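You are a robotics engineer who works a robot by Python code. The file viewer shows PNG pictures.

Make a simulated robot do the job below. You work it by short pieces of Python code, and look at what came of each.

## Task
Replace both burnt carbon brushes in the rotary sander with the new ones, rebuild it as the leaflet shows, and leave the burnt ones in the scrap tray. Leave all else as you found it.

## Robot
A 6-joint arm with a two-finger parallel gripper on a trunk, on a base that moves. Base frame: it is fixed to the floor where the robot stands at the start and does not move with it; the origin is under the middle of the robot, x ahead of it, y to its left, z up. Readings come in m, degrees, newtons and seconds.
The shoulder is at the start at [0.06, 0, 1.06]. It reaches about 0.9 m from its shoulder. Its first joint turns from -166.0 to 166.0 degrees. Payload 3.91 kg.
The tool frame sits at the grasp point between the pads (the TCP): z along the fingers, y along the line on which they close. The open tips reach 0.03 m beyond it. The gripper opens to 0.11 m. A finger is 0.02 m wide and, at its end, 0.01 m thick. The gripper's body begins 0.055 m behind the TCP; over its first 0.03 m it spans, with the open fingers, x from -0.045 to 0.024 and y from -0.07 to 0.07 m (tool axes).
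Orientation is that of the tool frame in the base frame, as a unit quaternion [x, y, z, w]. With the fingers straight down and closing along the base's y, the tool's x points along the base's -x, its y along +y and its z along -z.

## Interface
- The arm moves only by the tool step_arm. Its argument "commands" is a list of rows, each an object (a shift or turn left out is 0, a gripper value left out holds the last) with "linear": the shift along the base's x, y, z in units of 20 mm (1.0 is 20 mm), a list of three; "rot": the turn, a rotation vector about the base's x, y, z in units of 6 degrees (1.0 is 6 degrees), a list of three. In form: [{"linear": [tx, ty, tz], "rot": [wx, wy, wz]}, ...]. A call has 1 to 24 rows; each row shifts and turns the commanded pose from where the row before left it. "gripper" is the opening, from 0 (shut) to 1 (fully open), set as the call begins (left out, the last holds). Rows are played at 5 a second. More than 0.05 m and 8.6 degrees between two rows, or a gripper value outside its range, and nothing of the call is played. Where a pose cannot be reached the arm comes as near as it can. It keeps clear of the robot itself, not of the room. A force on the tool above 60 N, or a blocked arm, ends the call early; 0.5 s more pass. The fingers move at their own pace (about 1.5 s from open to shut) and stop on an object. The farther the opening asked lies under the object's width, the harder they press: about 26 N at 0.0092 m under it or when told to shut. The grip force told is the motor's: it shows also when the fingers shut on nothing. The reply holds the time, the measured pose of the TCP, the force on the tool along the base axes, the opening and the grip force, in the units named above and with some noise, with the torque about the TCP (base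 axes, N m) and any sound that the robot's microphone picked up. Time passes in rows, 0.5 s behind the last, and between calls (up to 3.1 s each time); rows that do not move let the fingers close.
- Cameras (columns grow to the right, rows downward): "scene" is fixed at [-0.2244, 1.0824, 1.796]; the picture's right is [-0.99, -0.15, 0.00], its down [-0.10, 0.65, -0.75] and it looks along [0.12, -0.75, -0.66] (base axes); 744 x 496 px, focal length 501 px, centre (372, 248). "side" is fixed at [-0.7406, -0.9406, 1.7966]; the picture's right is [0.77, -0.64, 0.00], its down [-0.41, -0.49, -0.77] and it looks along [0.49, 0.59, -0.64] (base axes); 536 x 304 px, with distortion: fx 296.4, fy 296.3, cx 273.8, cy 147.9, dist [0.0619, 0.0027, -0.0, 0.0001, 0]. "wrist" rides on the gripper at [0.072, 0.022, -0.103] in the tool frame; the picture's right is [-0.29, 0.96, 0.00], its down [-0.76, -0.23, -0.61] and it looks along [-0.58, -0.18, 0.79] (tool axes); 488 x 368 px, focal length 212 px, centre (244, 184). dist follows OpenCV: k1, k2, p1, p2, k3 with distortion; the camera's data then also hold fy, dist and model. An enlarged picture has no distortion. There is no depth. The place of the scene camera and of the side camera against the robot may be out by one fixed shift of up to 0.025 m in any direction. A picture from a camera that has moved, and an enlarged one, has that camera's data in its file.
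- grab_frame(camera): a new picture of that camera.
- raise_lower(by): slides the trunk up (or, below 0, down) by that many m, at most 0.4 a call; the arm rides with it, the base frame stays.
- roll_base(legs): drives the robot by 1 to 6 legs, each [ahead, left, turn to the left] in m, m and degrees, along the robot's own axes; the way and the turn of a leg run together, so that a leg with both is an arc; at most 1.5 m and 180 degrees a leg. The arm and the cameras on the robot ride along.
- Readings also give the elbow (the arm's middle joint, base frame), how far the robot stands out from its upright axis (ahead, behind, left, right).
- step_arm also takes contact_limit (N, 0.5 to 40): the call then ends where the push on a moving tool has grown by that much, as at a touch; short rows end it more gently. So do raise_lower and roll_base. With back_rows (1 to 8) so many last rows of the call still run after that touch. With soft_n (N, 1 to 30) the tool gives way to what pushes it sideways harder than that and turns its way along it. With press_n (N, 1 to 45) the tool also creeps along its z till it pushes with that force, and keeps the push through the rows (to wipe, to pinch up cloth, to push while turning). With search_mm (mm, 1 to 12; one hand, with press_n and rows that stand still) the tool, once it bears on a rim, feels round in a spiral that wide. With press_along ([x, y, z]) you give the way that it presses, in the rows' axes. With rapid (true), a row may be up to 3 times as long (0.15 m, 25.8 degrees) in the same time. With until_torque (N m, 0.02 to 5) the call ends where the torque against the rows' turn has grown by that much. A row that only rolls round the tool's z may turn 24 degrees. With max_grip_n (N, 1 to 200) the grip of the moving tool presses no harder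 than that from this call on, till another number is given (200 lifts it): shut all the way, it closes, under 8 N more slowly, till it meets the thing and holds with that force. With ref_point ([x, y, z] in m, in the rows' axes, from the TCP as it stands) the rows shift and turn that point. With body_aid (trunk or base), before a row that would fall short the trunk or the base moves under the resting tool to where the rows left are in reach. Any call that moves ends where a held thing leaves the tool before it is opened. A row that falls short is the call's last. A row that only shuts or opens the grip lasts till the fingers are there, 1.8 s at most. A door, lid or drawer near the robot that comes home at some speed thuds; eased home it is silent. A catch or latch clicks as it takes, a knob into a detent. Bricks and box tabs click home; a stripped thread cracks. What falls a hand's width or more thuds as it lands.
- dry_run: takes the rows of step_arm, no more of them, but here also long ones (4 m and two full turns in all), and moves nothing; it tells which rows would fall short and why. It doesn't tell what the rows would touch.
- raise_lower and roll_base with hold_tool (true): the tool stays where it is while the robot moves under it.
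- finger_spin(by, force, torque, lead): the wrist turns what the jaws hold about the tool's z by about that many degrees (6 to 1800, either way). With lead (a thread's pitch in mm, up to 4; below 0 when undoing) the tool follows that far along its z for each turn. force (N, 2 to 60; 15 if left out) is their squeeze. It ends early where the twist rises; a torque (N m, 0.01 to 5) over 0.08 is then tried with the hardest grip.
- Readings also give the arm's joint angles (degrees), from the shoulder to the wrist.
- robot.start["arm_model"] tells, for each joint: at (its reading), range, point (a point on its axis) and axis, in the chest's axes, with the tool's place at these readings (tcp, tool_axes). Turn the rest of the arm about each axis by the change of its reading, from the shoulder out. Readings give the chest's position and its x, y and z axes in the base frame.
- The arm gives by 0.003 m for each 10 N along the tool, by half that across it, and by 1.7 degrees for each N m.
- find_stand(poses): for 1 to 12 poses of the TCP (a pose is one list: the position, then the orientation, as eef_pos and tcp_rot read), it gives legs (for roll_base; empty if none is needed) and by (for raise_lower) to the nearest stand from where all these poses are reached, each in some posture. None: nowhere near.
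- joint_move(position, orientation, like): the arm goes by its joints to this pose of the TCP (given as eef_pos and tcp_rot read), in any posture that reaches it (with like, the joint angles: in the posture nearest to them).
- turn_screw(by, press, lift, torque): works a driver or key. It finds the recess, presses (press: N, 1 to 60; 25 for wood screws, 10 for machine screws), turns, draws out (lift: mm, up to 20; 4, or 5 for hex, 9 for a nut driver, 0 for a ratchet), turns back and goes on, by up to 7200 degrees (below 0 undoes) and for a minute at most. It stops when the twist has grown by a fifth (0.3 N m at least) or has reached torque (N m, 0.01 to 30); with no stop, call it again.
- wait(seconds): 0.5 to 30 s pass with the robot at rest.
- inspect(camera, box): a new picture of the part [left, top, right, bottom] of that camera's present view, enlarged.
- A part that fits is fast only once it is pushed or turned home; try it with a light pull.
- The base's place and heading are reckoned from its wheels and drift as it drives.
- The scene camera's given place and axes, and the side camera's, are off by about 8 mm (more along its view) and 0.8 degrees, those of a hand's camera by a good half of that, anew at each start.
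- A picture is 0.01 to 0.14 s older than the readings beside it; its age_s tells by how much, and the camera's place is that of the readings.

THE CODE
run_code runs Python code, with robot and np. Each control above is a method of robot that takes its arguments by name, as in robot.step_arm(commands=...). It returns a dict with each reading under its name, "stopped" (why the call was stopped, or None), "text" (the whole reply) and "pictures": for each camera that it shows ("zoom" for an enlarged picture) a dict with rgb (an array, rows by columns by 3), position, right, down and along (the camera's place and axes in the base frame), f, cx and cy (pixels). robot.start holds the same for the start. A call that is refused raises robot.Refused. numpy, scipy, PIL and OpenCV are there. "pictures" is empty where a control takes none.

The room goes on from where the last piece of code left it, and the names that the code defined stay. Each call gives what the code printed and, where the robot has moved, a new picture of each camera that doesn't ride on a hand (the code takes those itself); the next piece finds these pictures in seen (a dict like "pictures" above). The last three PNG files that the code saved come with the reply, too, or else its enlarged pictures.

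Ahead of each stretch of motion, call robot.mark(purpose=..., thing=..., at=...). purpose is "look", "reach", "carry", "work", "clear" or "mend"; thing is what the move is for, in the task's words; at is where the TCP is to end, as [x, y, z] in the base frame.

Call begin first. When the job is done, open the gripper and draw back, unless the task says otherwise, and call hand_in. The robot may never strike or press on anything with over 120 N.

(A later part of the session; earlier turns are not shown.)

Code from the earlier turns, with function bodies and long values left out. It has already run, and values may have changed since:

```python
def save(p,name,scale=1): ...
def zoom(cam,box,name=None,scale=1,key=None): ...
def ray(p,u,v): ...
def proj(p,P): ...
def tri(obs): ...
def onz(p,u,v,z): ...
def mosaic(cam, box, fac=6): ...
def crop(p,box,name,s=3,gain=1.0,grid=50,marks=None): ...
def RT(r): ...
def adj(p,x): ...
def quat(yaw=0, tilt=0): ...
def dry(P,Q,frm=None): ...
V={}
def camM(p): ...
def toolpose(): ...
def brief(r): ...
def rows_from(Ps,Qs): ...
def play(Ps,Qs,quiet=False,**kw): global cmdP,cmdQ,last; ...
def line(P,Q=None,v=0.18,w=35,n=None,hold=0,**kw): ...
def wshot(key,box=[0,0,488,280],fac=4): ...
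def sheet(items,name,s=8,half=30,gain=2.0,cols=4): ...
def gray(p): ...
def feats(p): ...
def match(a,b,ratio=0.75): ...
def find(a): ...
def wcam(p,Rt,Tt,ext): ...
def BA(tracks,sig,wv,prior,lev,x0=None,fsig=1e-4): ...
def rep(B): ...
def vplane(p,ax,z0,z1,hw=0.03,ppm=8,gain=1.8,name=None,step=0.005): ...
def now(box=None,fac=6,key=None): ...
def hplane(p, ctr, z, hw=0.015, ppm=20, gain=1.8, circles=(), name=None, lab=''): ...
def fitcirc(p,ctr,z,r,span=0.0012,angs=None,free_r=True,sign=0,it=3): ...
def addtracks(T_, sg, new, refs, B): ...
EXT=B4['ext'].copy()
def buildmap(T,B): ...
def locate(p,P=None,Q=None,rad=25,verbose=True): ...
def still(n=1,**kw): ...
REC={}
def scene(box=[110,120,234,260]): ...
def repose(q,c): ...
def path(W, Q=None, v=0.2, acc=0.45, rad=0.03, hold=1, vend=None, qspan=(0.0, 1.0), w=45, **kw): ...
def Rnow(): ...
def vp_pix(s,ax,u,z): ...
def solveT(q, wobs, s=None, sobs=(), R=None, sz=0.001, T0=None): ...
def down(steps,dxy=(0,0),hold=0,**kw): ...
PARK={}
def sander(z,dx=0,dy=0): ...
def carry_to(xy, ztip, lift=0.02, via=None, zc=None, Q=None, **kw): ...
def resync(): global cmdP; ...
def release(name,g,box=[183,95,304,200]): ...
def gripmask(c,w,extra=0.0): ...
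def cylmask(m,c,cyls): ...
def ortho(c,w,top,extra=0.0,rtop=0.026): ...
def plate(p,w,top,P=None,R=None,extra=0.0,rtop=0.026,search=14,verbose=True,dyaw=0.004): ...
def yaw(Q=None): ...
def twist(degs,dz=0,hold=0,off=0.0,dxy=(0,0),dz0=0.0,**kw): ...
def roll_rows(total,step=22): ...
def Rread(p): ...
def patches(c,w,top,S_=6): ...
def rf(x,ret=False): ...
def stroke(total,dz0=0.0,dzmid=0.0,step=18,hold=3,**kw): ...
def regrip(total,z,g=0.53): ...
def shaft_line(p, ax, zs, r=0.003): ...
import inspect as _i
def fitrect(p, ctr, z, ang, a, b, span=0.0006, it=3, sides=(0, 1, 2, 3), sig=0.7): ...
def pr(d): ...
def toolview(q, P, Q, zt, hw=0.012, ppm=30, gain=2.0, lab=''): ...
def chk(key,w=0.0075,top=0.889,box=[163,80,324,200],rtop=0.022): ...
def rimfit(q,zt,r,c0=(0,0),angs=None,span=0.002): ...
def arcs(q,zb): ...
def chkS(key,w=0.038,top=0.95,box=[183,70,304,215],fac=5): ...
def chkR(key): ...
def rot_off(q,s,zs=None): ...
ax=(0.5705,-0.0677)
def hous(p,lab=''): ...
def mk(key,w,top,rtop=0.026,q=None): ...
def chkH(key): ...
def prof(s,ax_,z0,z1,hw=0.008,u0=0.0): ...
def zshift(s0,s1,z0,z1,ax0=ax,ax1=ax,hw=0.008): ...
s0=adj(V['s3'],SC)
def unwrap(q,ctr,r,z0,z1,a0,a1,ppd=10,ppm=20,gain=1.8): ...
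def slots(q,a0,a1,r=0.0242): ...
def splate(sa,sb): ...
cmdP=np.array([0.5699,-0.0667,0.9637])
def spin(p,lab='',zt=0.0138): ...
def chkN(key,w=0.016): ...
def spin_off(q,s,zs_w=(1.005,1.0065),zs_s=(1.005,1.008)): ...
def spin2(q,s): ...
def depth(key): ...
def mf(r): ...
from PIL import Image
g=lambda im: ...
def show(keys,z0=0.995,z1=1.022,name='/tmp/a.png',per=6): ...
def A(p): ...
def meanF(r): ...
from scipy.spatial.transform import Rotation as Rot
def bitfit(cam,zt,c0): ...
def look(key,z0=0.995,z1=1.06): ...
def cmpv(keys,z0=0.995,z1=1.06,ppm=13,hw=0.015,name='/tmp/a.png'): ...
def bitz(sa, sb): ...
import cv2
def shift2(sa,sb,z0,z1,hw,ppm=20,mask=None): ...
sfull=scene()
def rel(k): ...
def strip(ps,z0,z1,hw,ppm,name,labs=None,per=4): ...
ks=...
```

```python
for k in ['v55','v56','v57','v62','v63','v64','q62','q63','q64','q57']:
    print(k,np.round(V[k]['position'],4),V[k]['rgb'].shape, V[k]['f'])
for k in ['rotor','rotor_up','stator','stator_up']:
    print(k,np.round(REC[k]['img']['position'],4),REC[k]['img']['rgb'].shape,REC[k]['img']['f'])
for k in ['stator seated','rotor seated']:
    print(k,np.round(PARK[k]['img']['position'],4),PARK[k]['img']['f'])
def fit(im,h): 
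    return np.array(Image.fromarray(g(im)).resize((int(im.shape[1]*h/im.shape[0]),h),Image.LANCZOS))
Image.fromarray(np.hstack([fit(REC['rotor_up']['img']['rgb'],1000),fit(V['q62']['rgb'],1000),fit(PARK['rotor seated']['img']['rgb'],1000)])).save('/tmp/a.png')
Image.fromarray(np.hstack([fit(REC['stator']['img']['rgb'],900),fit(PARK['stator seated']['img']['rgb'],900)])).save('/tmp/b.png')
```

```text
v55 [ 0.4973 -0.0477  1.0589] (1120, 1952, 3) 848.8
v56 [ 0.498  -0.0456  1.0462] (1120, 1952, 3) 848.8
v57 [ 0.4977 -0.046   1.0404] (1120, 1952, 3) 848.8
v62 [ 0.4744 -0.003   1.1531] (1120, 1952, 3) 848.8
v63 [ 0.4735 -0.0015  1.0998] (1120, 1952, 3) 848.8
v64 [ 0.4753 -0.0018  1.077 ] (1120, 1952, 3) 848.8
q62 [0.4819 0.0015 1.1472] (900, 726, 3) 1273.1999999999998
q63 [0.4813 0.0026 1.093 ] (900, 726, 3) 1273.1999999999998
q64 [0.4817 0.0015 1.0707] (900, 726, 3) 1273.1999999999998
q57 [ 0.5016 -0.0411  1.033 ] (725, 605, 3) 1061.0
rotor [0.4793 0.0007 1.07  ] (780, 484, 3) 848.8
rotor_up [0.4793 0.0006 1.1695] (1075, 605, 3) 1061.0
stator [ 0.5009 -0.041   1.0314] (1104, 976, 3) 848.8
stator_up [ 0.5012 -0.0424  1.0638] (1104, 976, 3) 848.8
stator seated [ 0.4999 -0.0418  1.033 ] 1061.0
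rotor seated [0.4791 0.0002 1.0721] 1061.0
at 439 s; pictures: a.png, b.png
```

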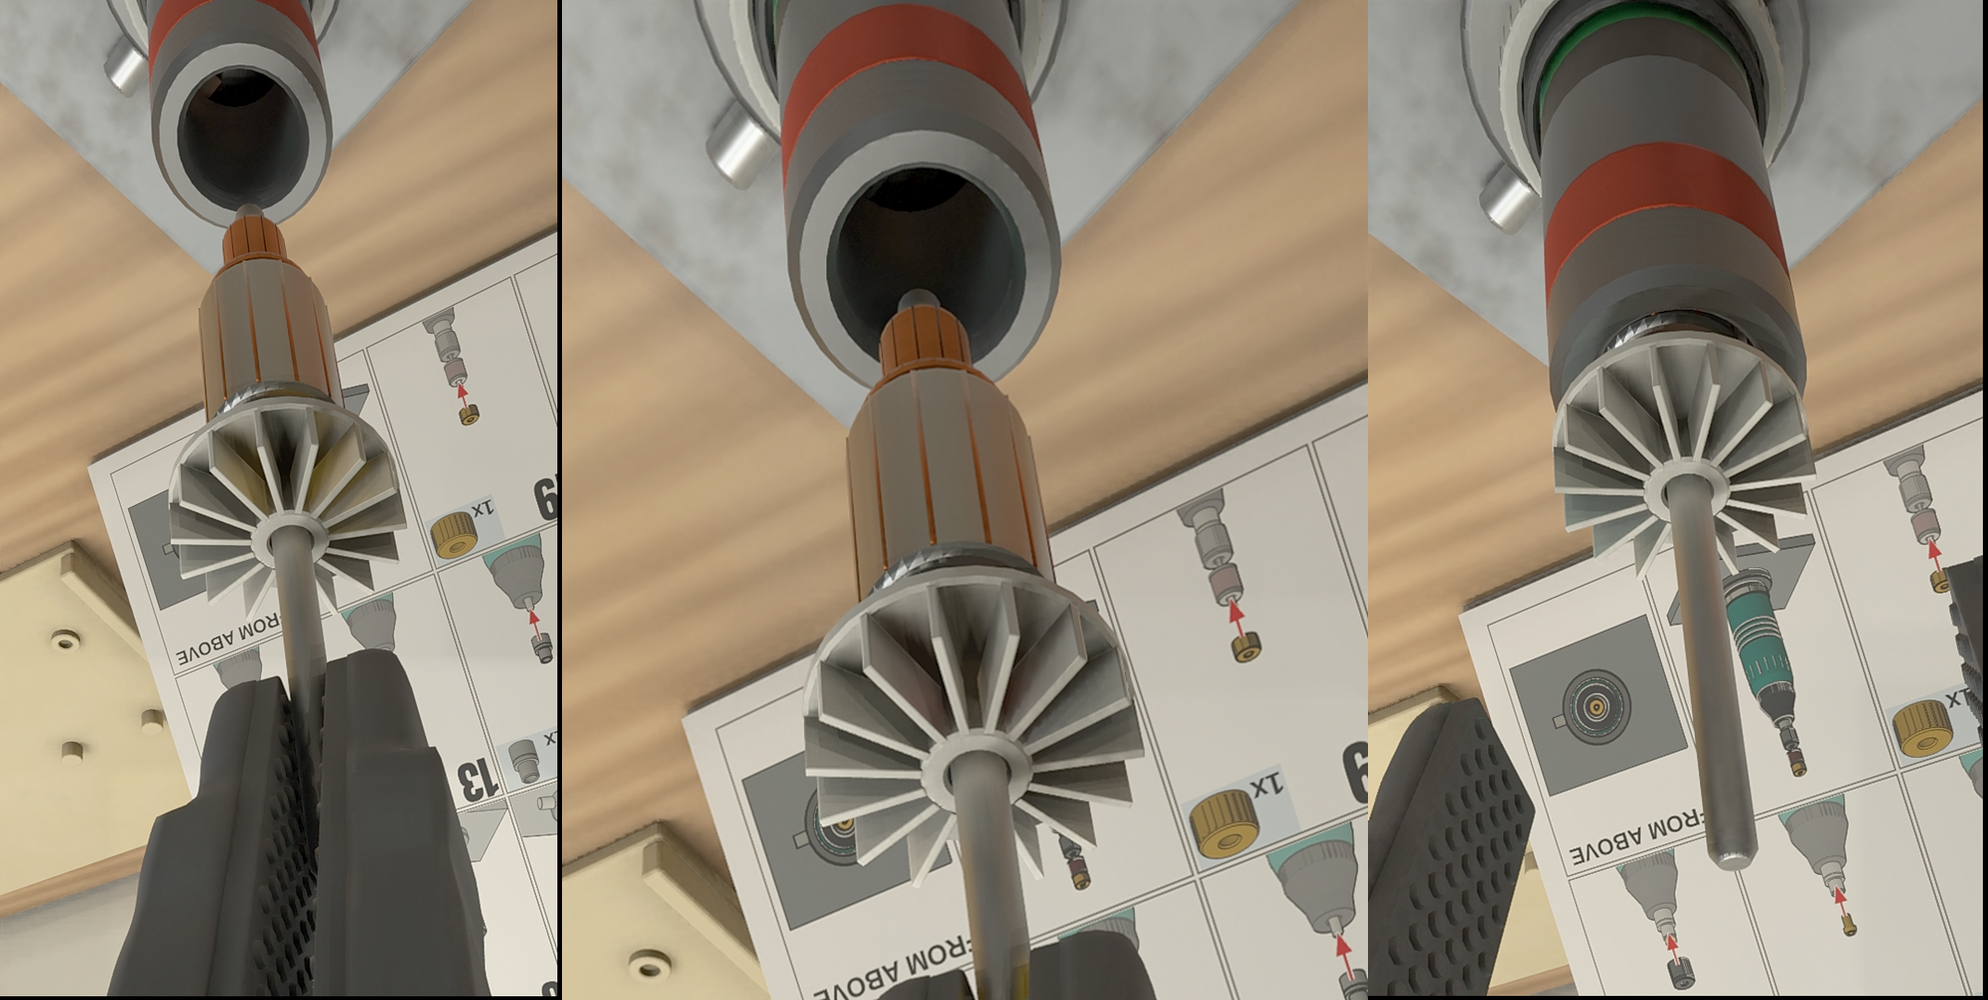

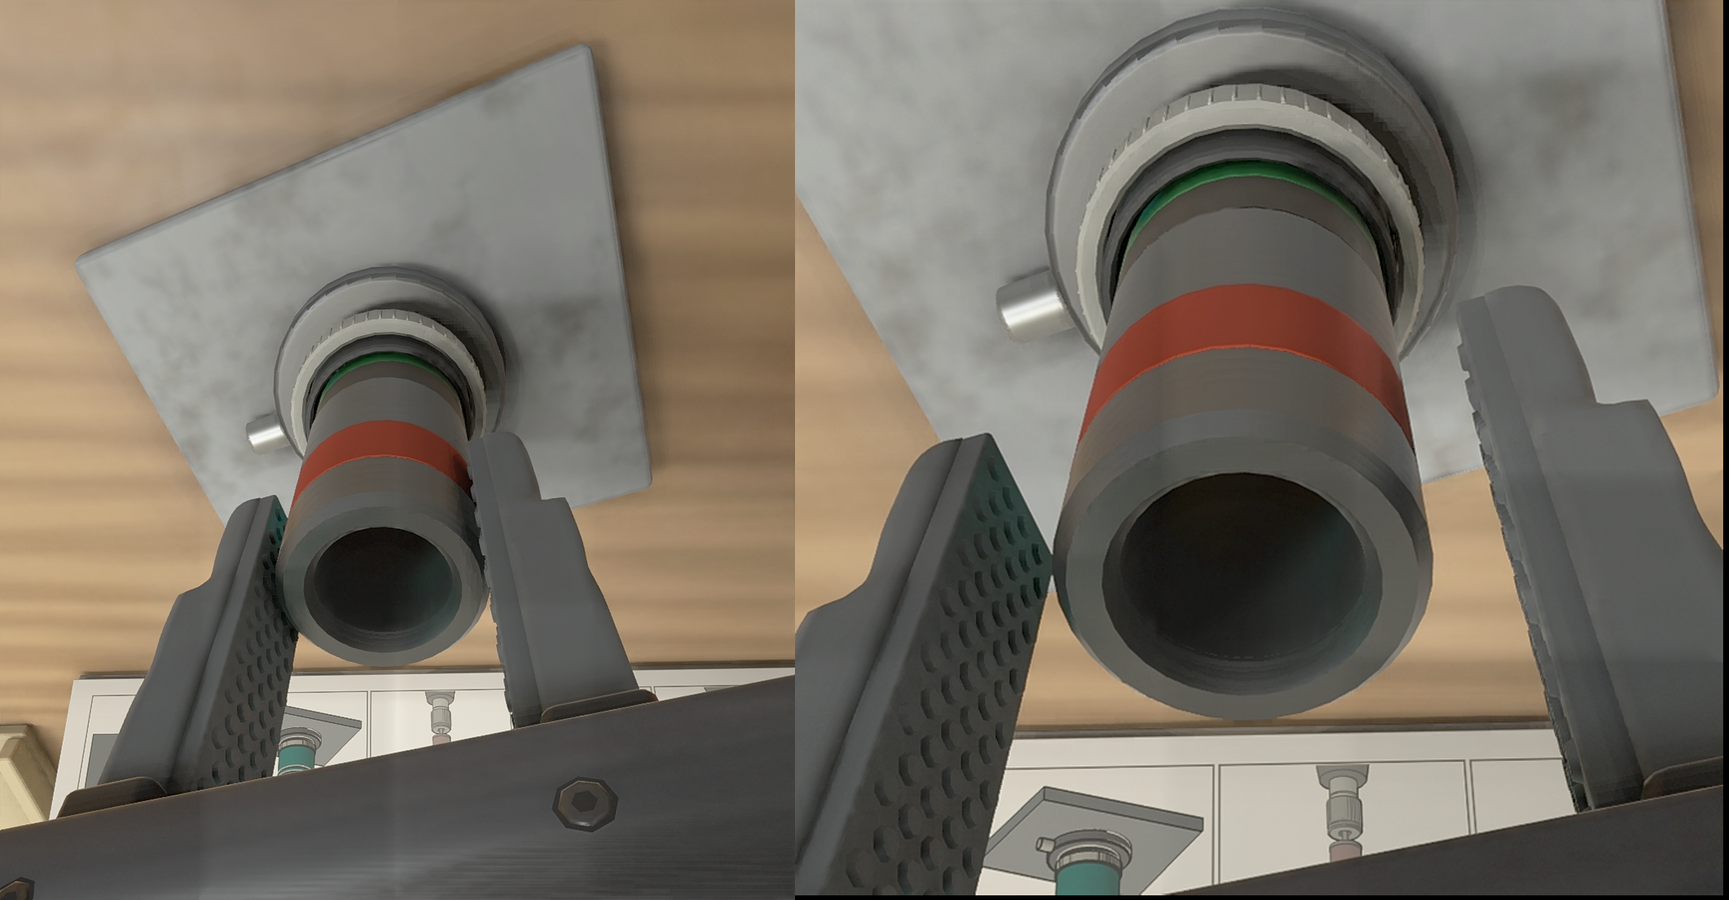

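```python
robot.mark(purpose='work',thing='spindle',at=[0.5705,-0.0662,1.074])
def heard(r): return [l for l in r['text'].split('\n') if 'heard' in l]
r=twist([4]+[8]*19,hold=0,off=0.0007,dz0=0.0015,until_torque=0.2)
print(yaw(),heard(r))
if not heard(r) and not r['stopped']:
    r=twist([8]*19+[4],hold=3,off=0.0007,until_torque=0.2)
    print(yaw(),heard(r))
s=look('141'); cmpv(['s0','s139','s141'])
```

```text
t=443.5 eef=[0.5708, -0.0683, 1.0742] cam=[ 0.5701 -0.0696  1.0737] cmd=[ 0.5706 -0.0665  1.0723] rotErr=[-0.11 -0.1   0.04] F=[0.1, -0.1, 6.3] M=[0.04, 0.01, 0.03] w=0.0146 g=26.0 stop=None joints allow a turn about the tool's z of: [170.0, -170.0]
28.999999999999982 []
t=448.2 eef=[0.572, -0.067, 1.0736] cam=[ 0.5723 -0.0662  1.0732] cmd=[ 0.5719 -0.0661  1.0723] rotErr=[0.07 0.21 0.1 ] F=[-0.9, 0.4, 6.0] M=[-0.02, 0.06, 0.02] w=0.0146 g=25.8 stop=None mean force: [-0.35, -0.2, 6.4] | joints allow a turn about the tool's z of: [320.0, -10.0]
-175.00000000000003 []
at 448 s; pictures: scene, side, a.png
```

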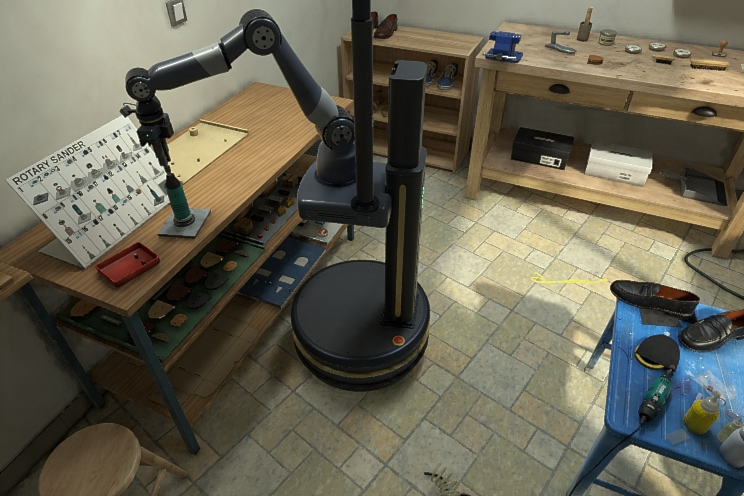

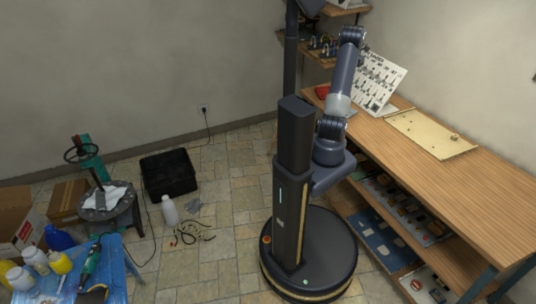

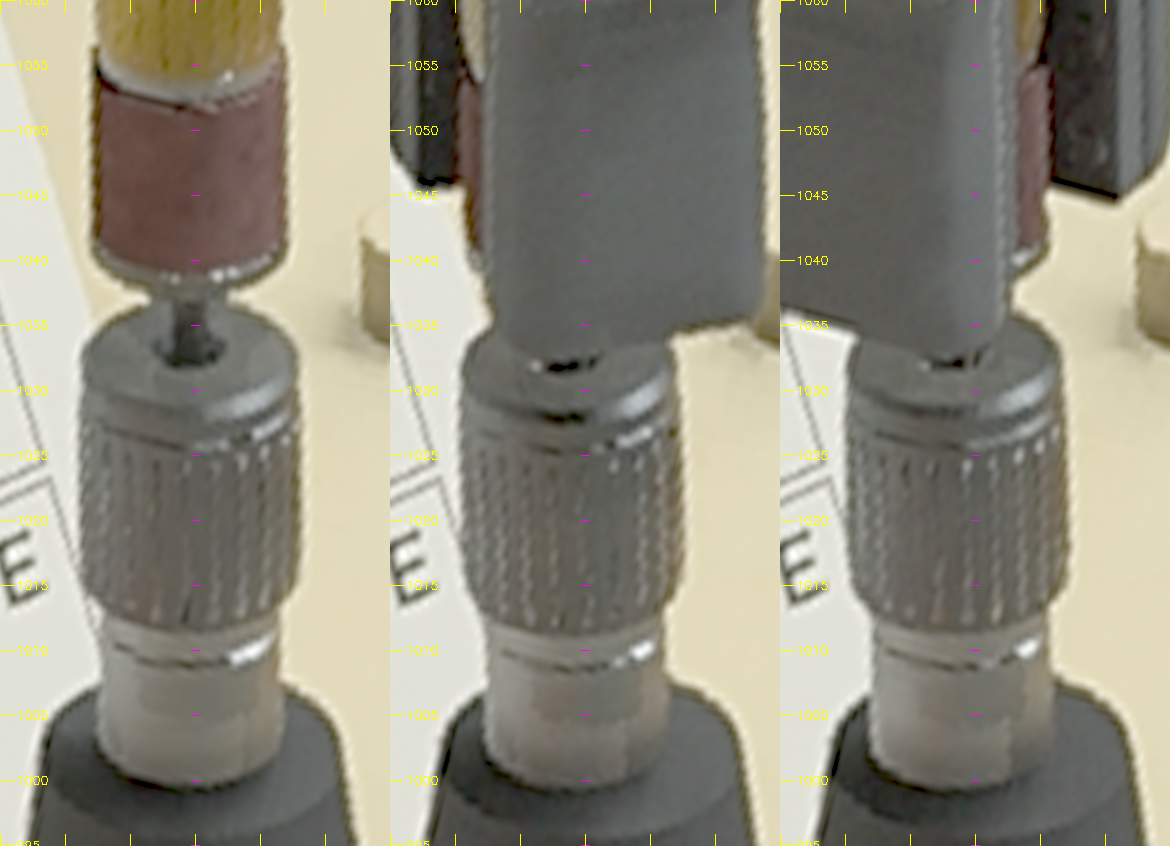

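```python
robot.mark(purpose='work',thing='bit',at=[float(cmdP[0]),float(cmdP[1]),1.078])
r=down([-1.5,-1.5,-1.5,-1.2],dxy=(-0.0008,0),hold=7)
s=look('142'); cmpv(['s0','s141','s142'])
print(shift2(s0,s,1.004,1.025,0.0105))
```

```text
t=450.5 eef=[0.5701, -0.0676, 1.0766] cam=[ 0.5706 -0.0675  1.0771] cmd=[ 0.5711 -0.0661  1.078 ] rotErr=[0.17 0.11 0.09] F=[-1.2, -0.3, -0.2] M=[0.03, 0.03, -0.02] w=0.0146 g=25.6 stop=None mean force: [0.11, -0.06, -0.8] | joints allow a turn about the tool's z of: [320.0, -10.0]
(np.float64(0.35), np.float64(2.0), 0.59)
at 451 s; pictures: scene, side, a.png
```

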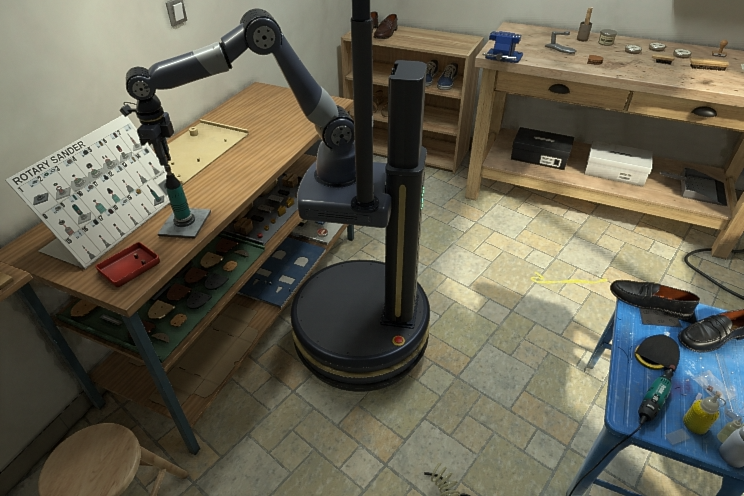

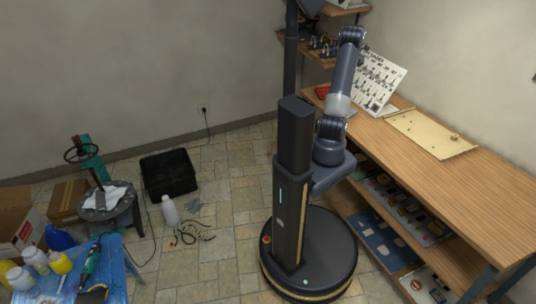

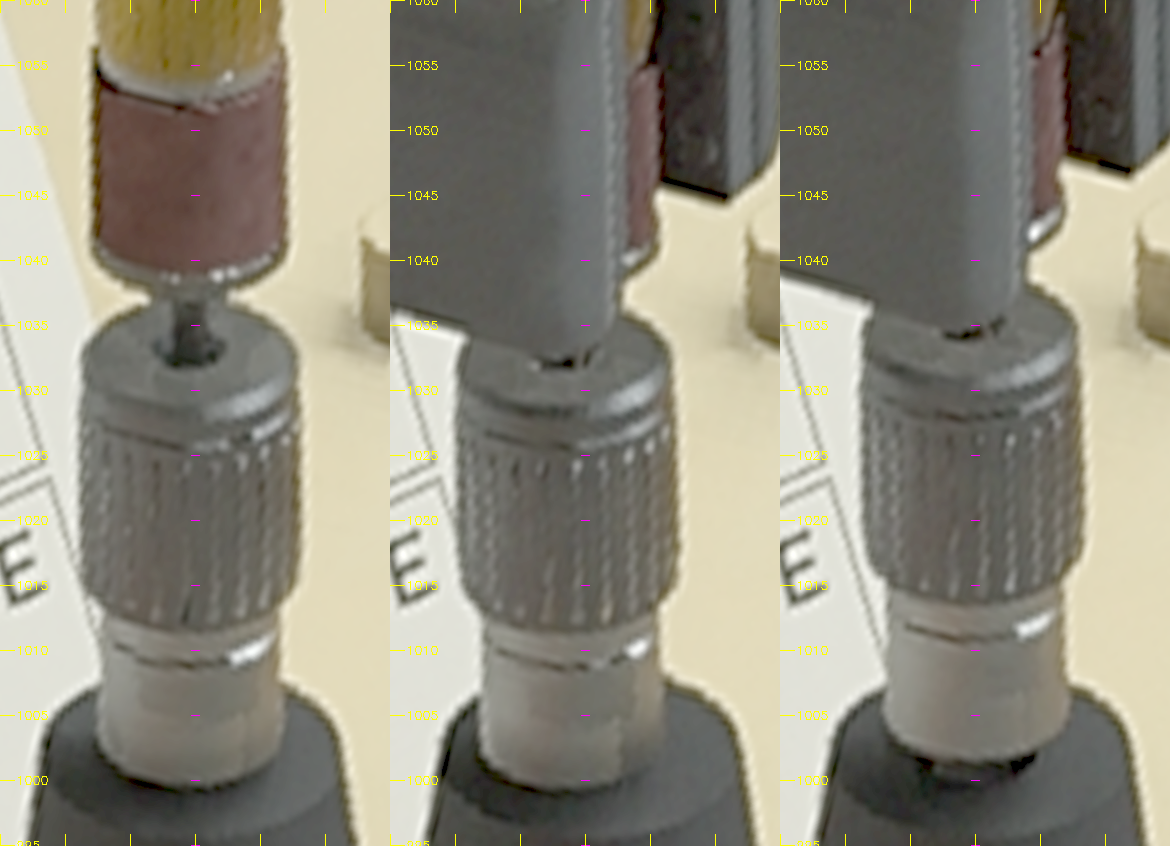

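```python
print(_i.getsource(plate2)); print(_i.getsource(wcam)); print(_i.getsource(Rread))
print([k for k in V if k[1:].isdigit() and 20<=int(k[1:])<=36])
for k in ['v24','v25','v26','v27','v28','v29','v30']:
    print(k,np.round(V[k]['position'],4),V[k]['rgb'].shape,np.round(V[k]['right'],2))
```

```text
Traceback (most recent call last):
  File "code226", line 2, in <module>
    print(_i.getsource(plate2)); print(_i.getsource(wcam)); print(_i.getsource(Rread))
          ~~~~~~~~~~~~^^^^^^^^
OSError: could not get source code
at 451 s; pictures: none, as the robot has not moved
```

```python
for k in V:
    if k[0]=='v' and k[1:].isdigit() and (20<=int(k[1:])<=31 or 62<=int(k[1:])<=70):
        print(k,np.round(V[k]['position'],4),V[k]['rgb'].shape,np.round(V[k]['right'],2))
print(np.round(REC['housing_up']['img']['position'],4))
```

```text
v20 [ 0.642  -0.0903  1.0736] (1104, 976, 3) [-0.29 -0.96 -0.  ]
v21 [ 0.6444 -0.0908  1.2423] (1104, 976, 3) [-0.29 -0.96 -0.  ]
v22 [0.4753 0.0001 1.0761] (1120, 1952, 3) [0.63 0.77 0.12]
v23 [0.4748 0.0001 1.0765] (1104, 1464, 3) [0.63 0.77 0.12]
v24 [ 0.4741 -0.0004  1.1741] (1104, 1464, 3) [0.63 0.77 0.12]
v25 [ 0.6885 -0.5539  1.076 ] (1120, 1952, 3) [0.63 0.77 0.12]
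v26 [ 0.4984 -0.0477  1.0397] (1120, 1952, 3) [0.29 0.96 0.  ]
v27 [ 0.497  -0.0456  1.0405] (1104, 976, 3) [ 0.29  0.96 -0.  ]
v28 [ 0.4975 -0.0465  1.0721] (1104, 976, 3) [ 0.29  0.96 -0.  ]
v29 [ 0.5495 -0.1296  1.0385] (1104, 976, 3) [-0.97  0.25 -0.  ]
v30 [ 0.5519 -0.1335  1.0187] (1104, 976, 3) [-0.97  0.24  0.  ]
v31 [ 0.5518 -0.1335  1.0188] (1104, 976, 3) [-0.97  0.24  0.  ]
v62 [ 0.4744 -0.003   1.1531] (1120, 1952, 3) [0.63 0.77 0.12]
v63 [ 0.4735 -0.0015  1.0998] (1120, 1952, 3) [0.63 0.77 0.12]
v64 [ 0.4753 -0.0018  1.077 ] (1120, 1952, 3) [0.63 0.77 0.12]
v68 [ 0.6417 -0.0905  1.173 ] (1120, 1952, 3) [-0.32 -0.95 -0.  ]
v69 [ 0.6397 -0.093   1.1271] (1120, 1952, 3) [-0.32 -0.95  0.  ]
v70 [ 0.64   -0.0916  1.0714] (1120, 1952, 3) [-0.32 -0.95  0.  ]
[ 0.6444 -0.0908  1.2423]
at 451 s; pictures: none, as the robot has not moved
```

```python
def rings(p,lst,c0=(0.5697,-0.0674),a0=None):
    d=np.array(p['position'][:2])-c0; a0=np.degrees(np.arctan2(d[1],d[0])); out={}
    for n,z,r,sp,half in lst:
        f,e=fitcirc(p,c0,z,r,span=sp,angs=np.arange(a0-half,a0+half,2),free_r=False,it=5); out[n]=(f[:2]*1000,e)
    return out
def cam0(p):
    return wcam(p,Rread(p),None,EXT) if False else p
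pa,pb=V['v22'],PARK['rotor seated']['img']
ims=[]
for p in (pa,pb):
    row=[hplane(p,(0.5697,-0.0674),z,0.03,12,2.0) for z in (0.868,0.943)]
    ims.append(np.hstack(row))
Image.fromarray(np.vstack(ims)).save('/tmp/a.png')
```

```text
at 451 s; pictures: a.png
```

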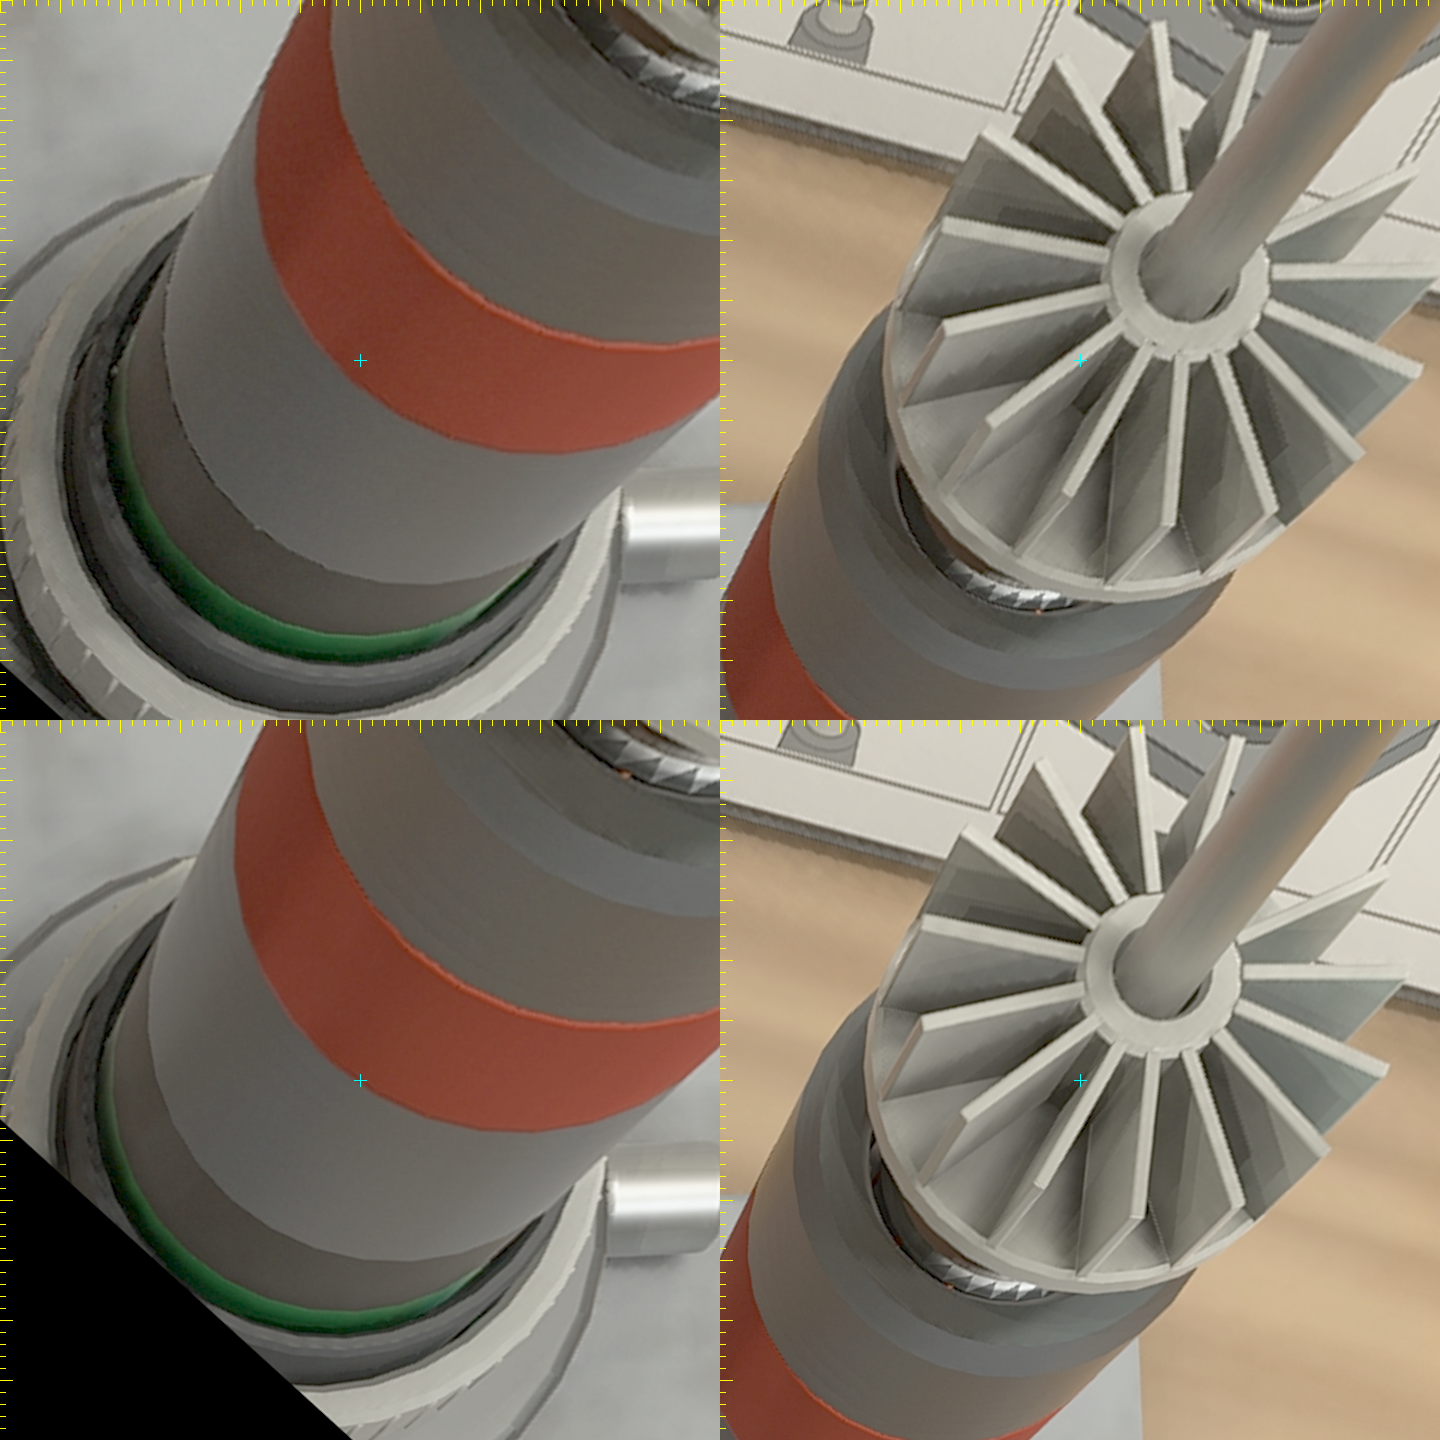

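```python
def vp(p,z0,z1,hw,ppm,c=(0.5697,-0.0674),gain=2.2): return vplane(p,c,z0,z1,hw=hw,ppm=ppm,gain=gain)
A=[vp(REC['housing_up']['s'],0.848,0.885,0.024,16,ax),vp(V['s62'],0.848,0.885,0.024,16,ax)]
def rawcrop(p,z=0.876,half=(150,70),fac=5.0):
    d=np.array(p['position'][:2])-(0.5697,-0.0674); d/=np.linalg.norm(d)
    u,v=proj(p,np.r_[np.array((0.5697,-0.0674))+0.019*d,z]); s=p['f']/848.8
    im=Image.fromarray(g(p['rgb'])).crop((u-100*s,v-45*s,u+100*s,v+55*s)).resize((768,384),Image.BICUBIC)
    return np.array(im)
B=[rawcrop(V['v22']),rawcrop(PARK['rotor seated']['img'])]
Cc=[rawcrop(V['v26']),rawcrop(PARK['stator seated']['img'])]
Image.fromarray(np.vstack([np.hstack(A),np.hstack(B),np.hstack(Cc)])).save('/tmp/a.png')
```

```text
at 451 s; pictures: a.png
```

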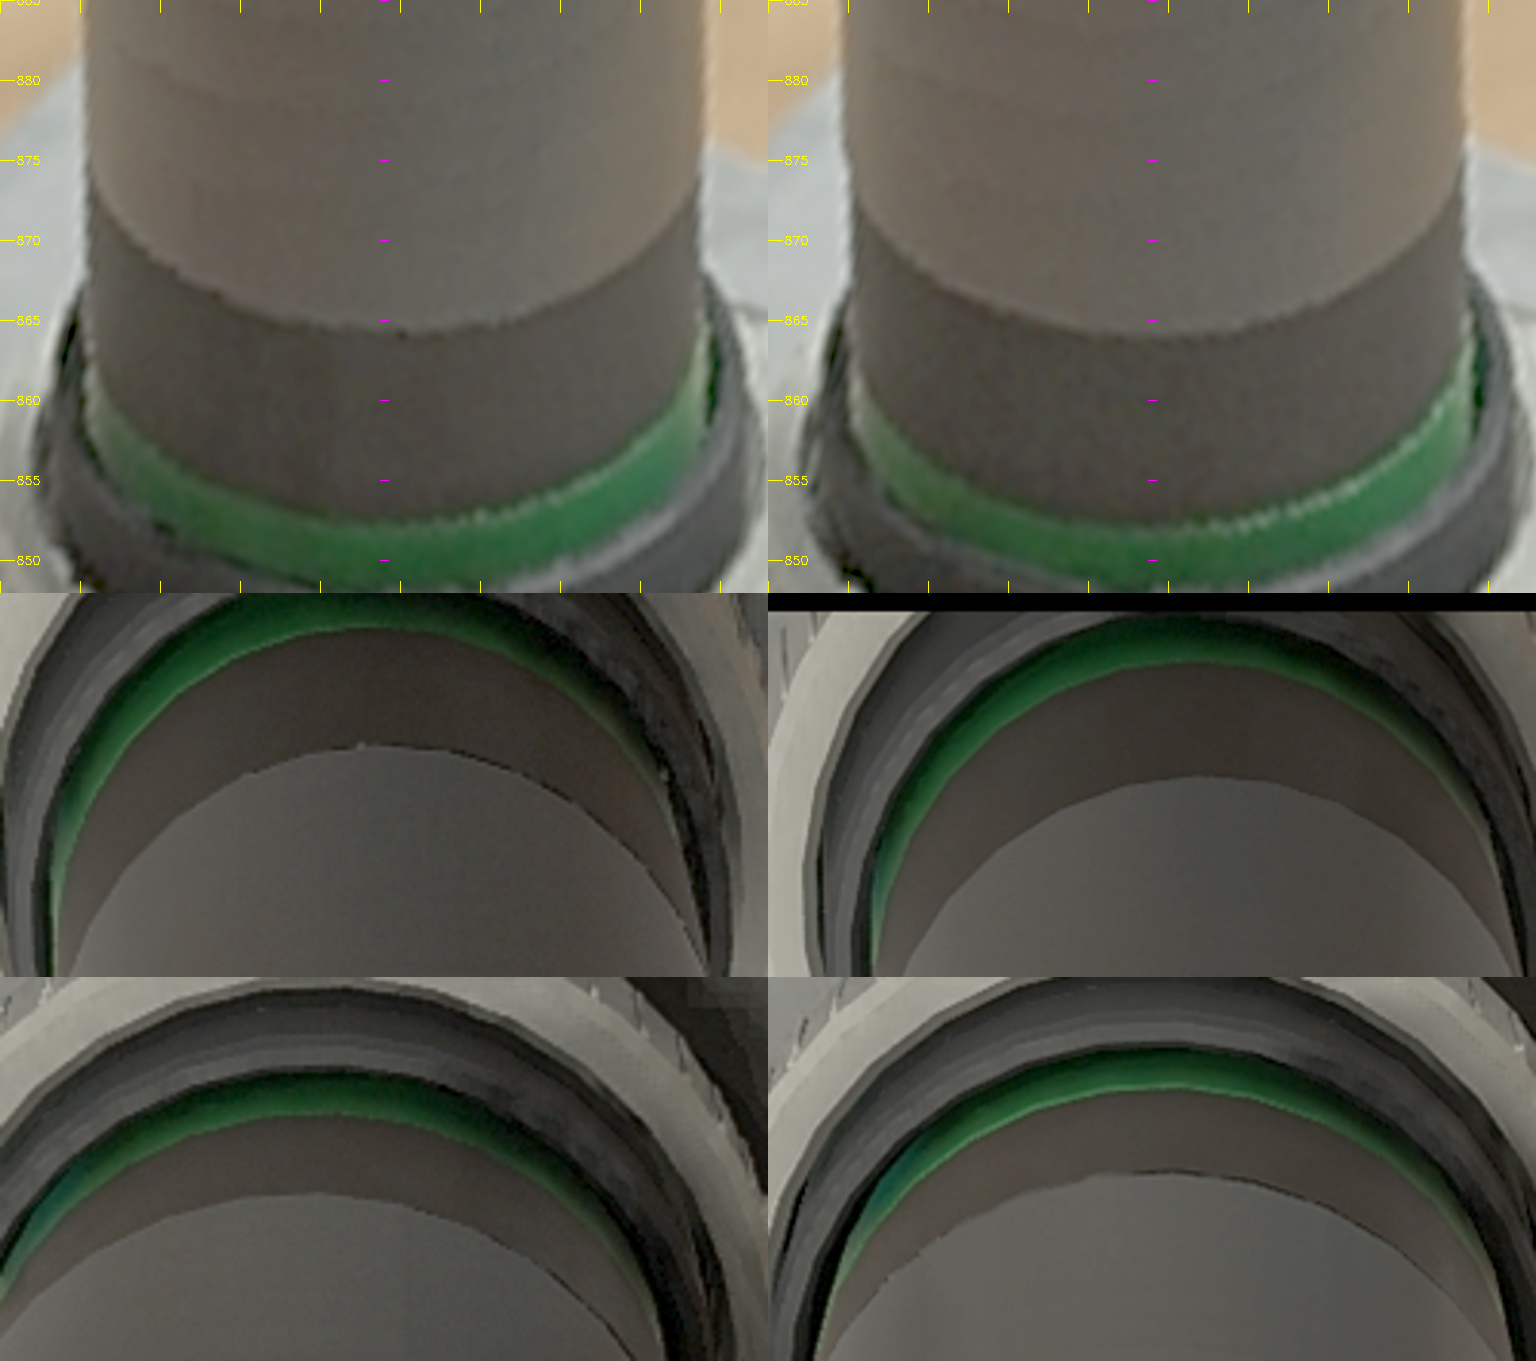

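```python
robot.mark(purpose='mend',thing='spindle',at=[float(cmdP[0]),float(cmdP[1]),1.0765])
r=down([0.8,0.7],hold=1)
r=still(1,gripper=0.2)
s=look('143'); cmpv(['s0','s142','s143'])
print(shift2(s0,s,1.004,1.025,0.0105))
q=now(box=[195,80,295,190],fac=6,key='q143')
im,cam=toolview(V['q143'],0,0,0.007,hw=0.012,ppm=30)
print(np.round(fitcirc(cam,(0.0005,0),-0.007,0.0028,span=0.001)[0]*1000,2))
Image.fromarray(np.hstack([g(V['q143']['rgb']),np.array(Image.fromarray(im).resize((660,660)))])).save('/tmp/b.png')
```

```text
t=451.2 eef=[0.5729, -0.0665, 1.0747] cam=[ 0.5715 -0.0666  1.0752] cmd=[ 0.5711 -0.0661  1.0765] rotErr=[-0.09  0.13  0.06] F=[-1.4, -0.7, 1.7] M=[-0.05, -0.01, 0.02] w=0.0146 g=26.2 stop=None joints allow a turn about the tool's z of: [320.0, -10.0]
t=451.8 eef=[0.5725, -0.0657, 1.0752] cam=[ 0.5709 -0.0661  1.0733] cmd=[ 0.5711 -0.0661  1.0765] rotErr=[-0.12  0.24  0.08] F=[0.3, -0.4, -0.3] M=[0.02, 0.03, -0.01] w=0.0213 g=0.2 stop=None mean force: [-0.06, -0.67, 0.75] | joints allow a turn about the tool's z of: [320.0, -10.0]
(np.float64(-0.2), np.float64(1.05), 0.63)
[ 0.94 -0.01  1.93]
at 452 s; pictures: scene, side, a.png, b.png
```

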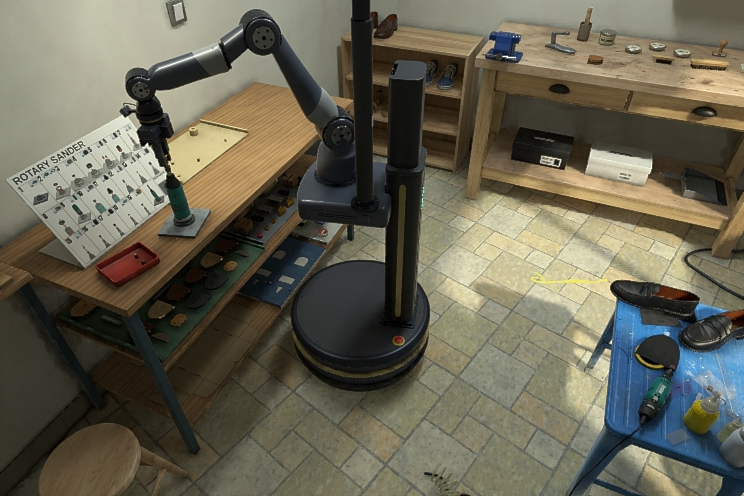

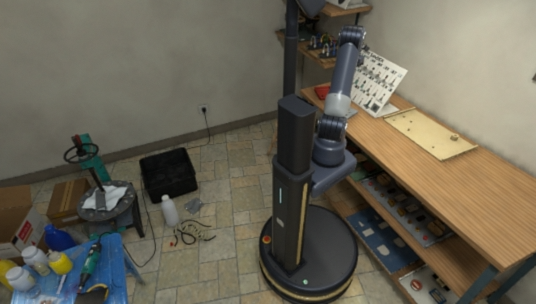

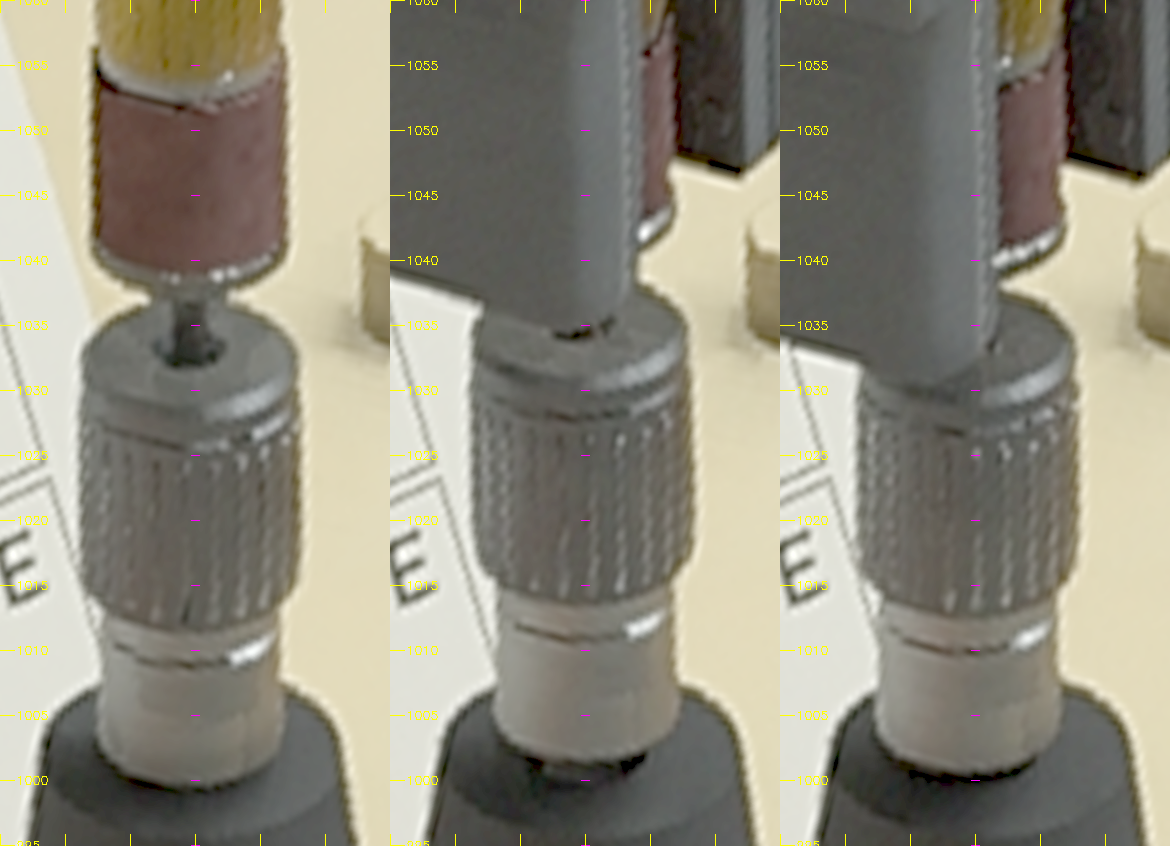

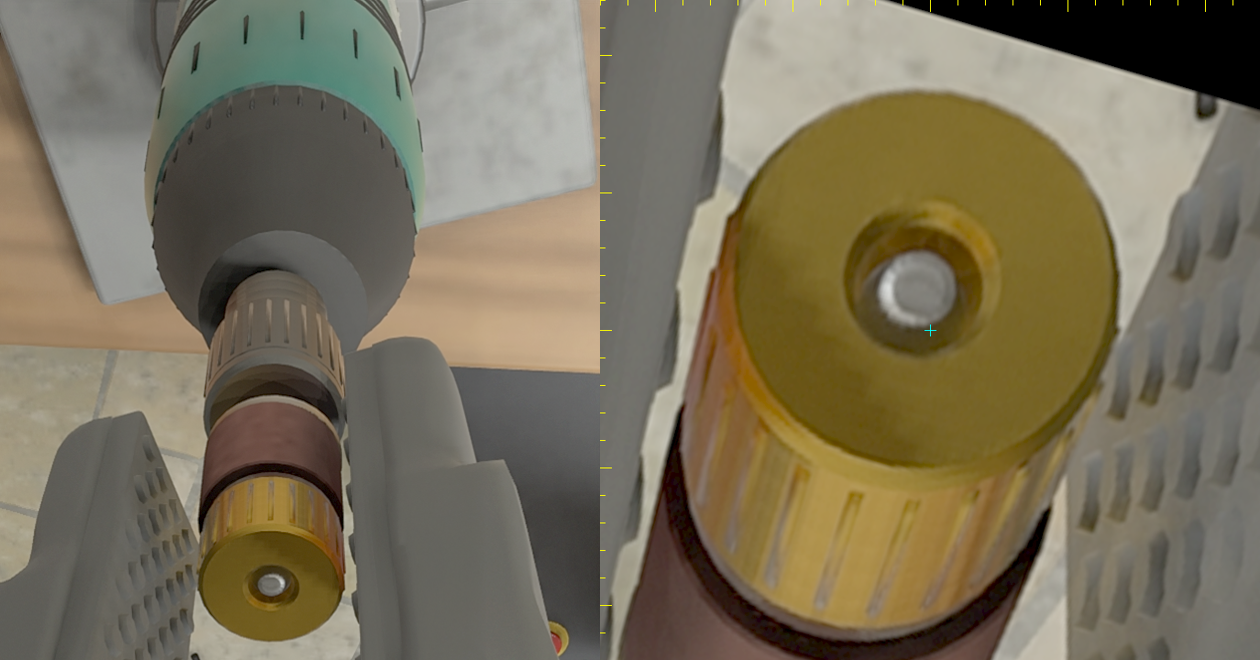

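```python
def off2(key):
    # offset of the spindle from the nose's axis (base x,y, mm) and its height against the start picture
    s=look(key); u,a,cc=shift2(s0,s,1.004,1.025,0.0105); 
    if cc<0.5: print('weak match',cc)
    u-=0.7; a-=0.1
    q=now(box=[195,80,295,190],fac=6,key='q'+key); q=V['q'+key]
    im,cam=toolview(q,0,0,0.007)
    zt=ZT[0]
    n,e1=fitcirc(cam,NG[0][:2],-(zt+0.0636),0.0117,span=0.0015,angs=np.arange(110,215,3),free_r=False,it=4)
    k,e2=fitcirc(cam,NG[1][:2],-(zt+0.035),0.0085,span=0.0015,angs=np.r_[70:100:2,222:252:2],free_r=False,it=4)
    w=float((k[:2]-n[:2])@cam['right'][:2])*1000
    e=Rot.from_euler('z',yaw(),degrees=True).apply(cam['right'])[:2]
    d=np.linalg.solve(np.array([[-0.823,-0.568],e]),[u,w])
    dz=a+0.57*(-0.568*d[0]+0.823*d[1])
    return np.round(d,2),round(dz,2),np.round(n*1000,2),np.round(k*1000,2),round(e1,3),round(e2,3)
ZT=[0.006]; NG=[np.array([0.0018,0.0008]),np.array([0.0010,0.0002])]
print(off2('143b'))
im,cam=toolview(V['q143b'],0,0,0.007)
Image.fromarray(np.hstack([hplane(cam,(0,0),-(0.006+0.0636),0.015,20,2.0),hplane(cam,(0,0),-(0.006+0.035),0.015,20,2.0)])).save('/tmp/b.png')
```

```text
(array([0.67, 0.61]), np.float64(1.02), array([ 0.33,  1.17, 11.7 ]), array([-2.15,  1.15,  8.5 ]), 0.02, 0.117)
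at 452 s; pictures: b.png
```

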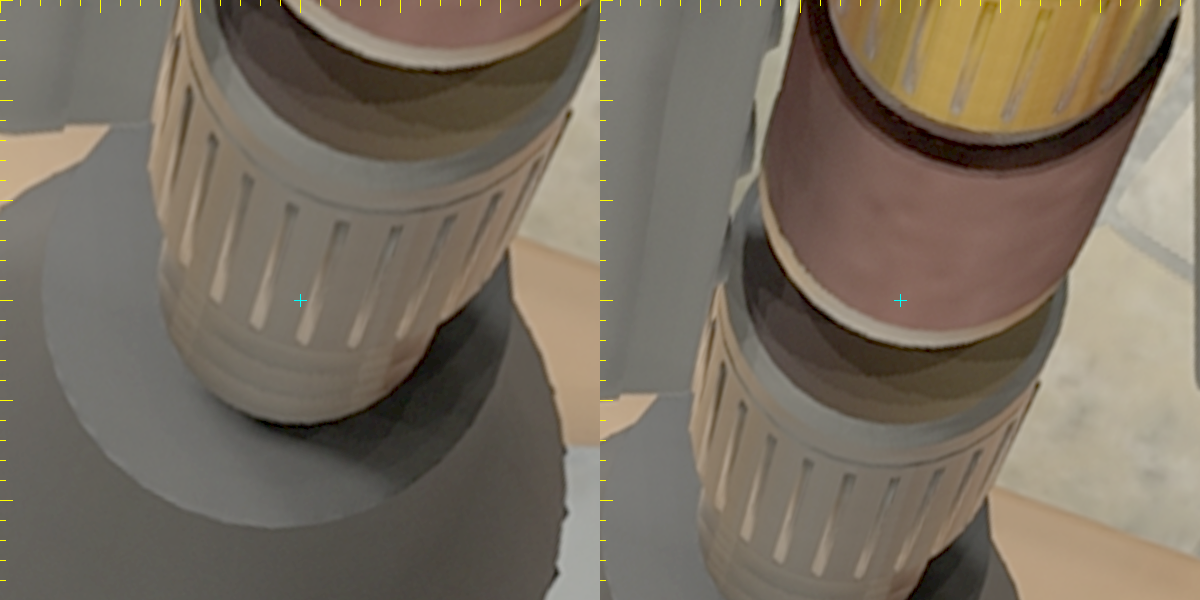

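```python
def off2(key,verbose=True):
    s=look(key); u,a,cc=shift2(s0,s,1.004,1.025,0.0105); u-=0.7; a-=0.1
    q=now(box=[195,80,295,190],fac=6,key='q'+key); q=V['q'+key]
    im,cam=toolview(q,0,0,0.007); zt=ZT[0]
    n,e1=fitcirc(cam,NG[0][:2],-(zt+0.0636),0.0117,span=0.0015,angs=np.arange(110,215,3),free_r=False,it=4)
    k,e2=fitcirc(cam,NG[1][:2],-(zt+0.0616),0.0069,span=0.0012,angs=np.arange(100,235,3),free_r=False,it=4)
    NG[0],NG[1]=n,k
    w=float((k[:2]-n[:2])@cam['right'][:2])*1000
    e=Rot.from_euler('z',yaw(),degrees=True).apply(cam['right'])[:2]
    d=np.linalg.solve(np.array([[-0.823,-0.568],e]),[u,w])
    dz=a+0.57*(-0.568*d[0]+0.823*d[1])
    if verbose: print('   off',np.round(d,2),'dz',round(dz,2),'| cc',cc,'nose',np.round(n[:2]*1000,2),'sp',np.round(k[:2]*1000,2),round(e1,3),round(e2,3))
    return d,dz
NG=[np.array([0.0003,0.0012]),np.array([0.0,0.0001])]
off2('143c')
robot.mark(purpose='work',thing='spindle',at=[float(cmdP[0])-0.0007,float(cmdP[1])-0.0006,1.074])
r=still(2,gripper=0.0)
r=down([0],dxy=(-0.0006,-0.0006),hold=3)
d,dz=off2('144')
cmpv(['s0','s143','s144'])
```

```text
off [0.52 0.83] dz 1.17 | cc 0.63 nose [0.33 1.17] sp [-0.    0.32] 0.02 0.032
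t=452.6 eef=[0.5722, -0.0658, 1.0753] cam=[ 0.5712 -0.0662  1.0745] cmd=[ 0.5711 -0.0661  1.0765] rotErr=[-0.13 -0.24  0.09] F=[-0.6, 0.3, -0.2] M=[0.04, -0.01, 0.0] w=0.0146 g=26.1 stop=None mean force: [0.07, -0.07, 0.17] | joints allow a turn about the tool's z of: [320.0, -10.0]
t=453.5 eef=[0.5722, -0.0658, 1.0753] cam=[ 0.5712 -0.0662  1.0744] cmd=[ 0.5705 -0.0667  1.0765] rotErr=[-0.13 -0.23  0.09] F=[-0.4, 0.3, -0.3] M=[0.02, -0.01, 0.02] w=0.0145 g=25.9 stop=None mean force: [0.24, -0.01, 0.36] | joints allow a turn about the tool's z of: [320.0, -10.0]
   off [0.09 1.11] dz 1.14 | cc 0.61 nose [0.56 1.07] sp [ 0.54 -0.07] 0.019 0.027
at 454 s; pictures: scene, side, a.png
```

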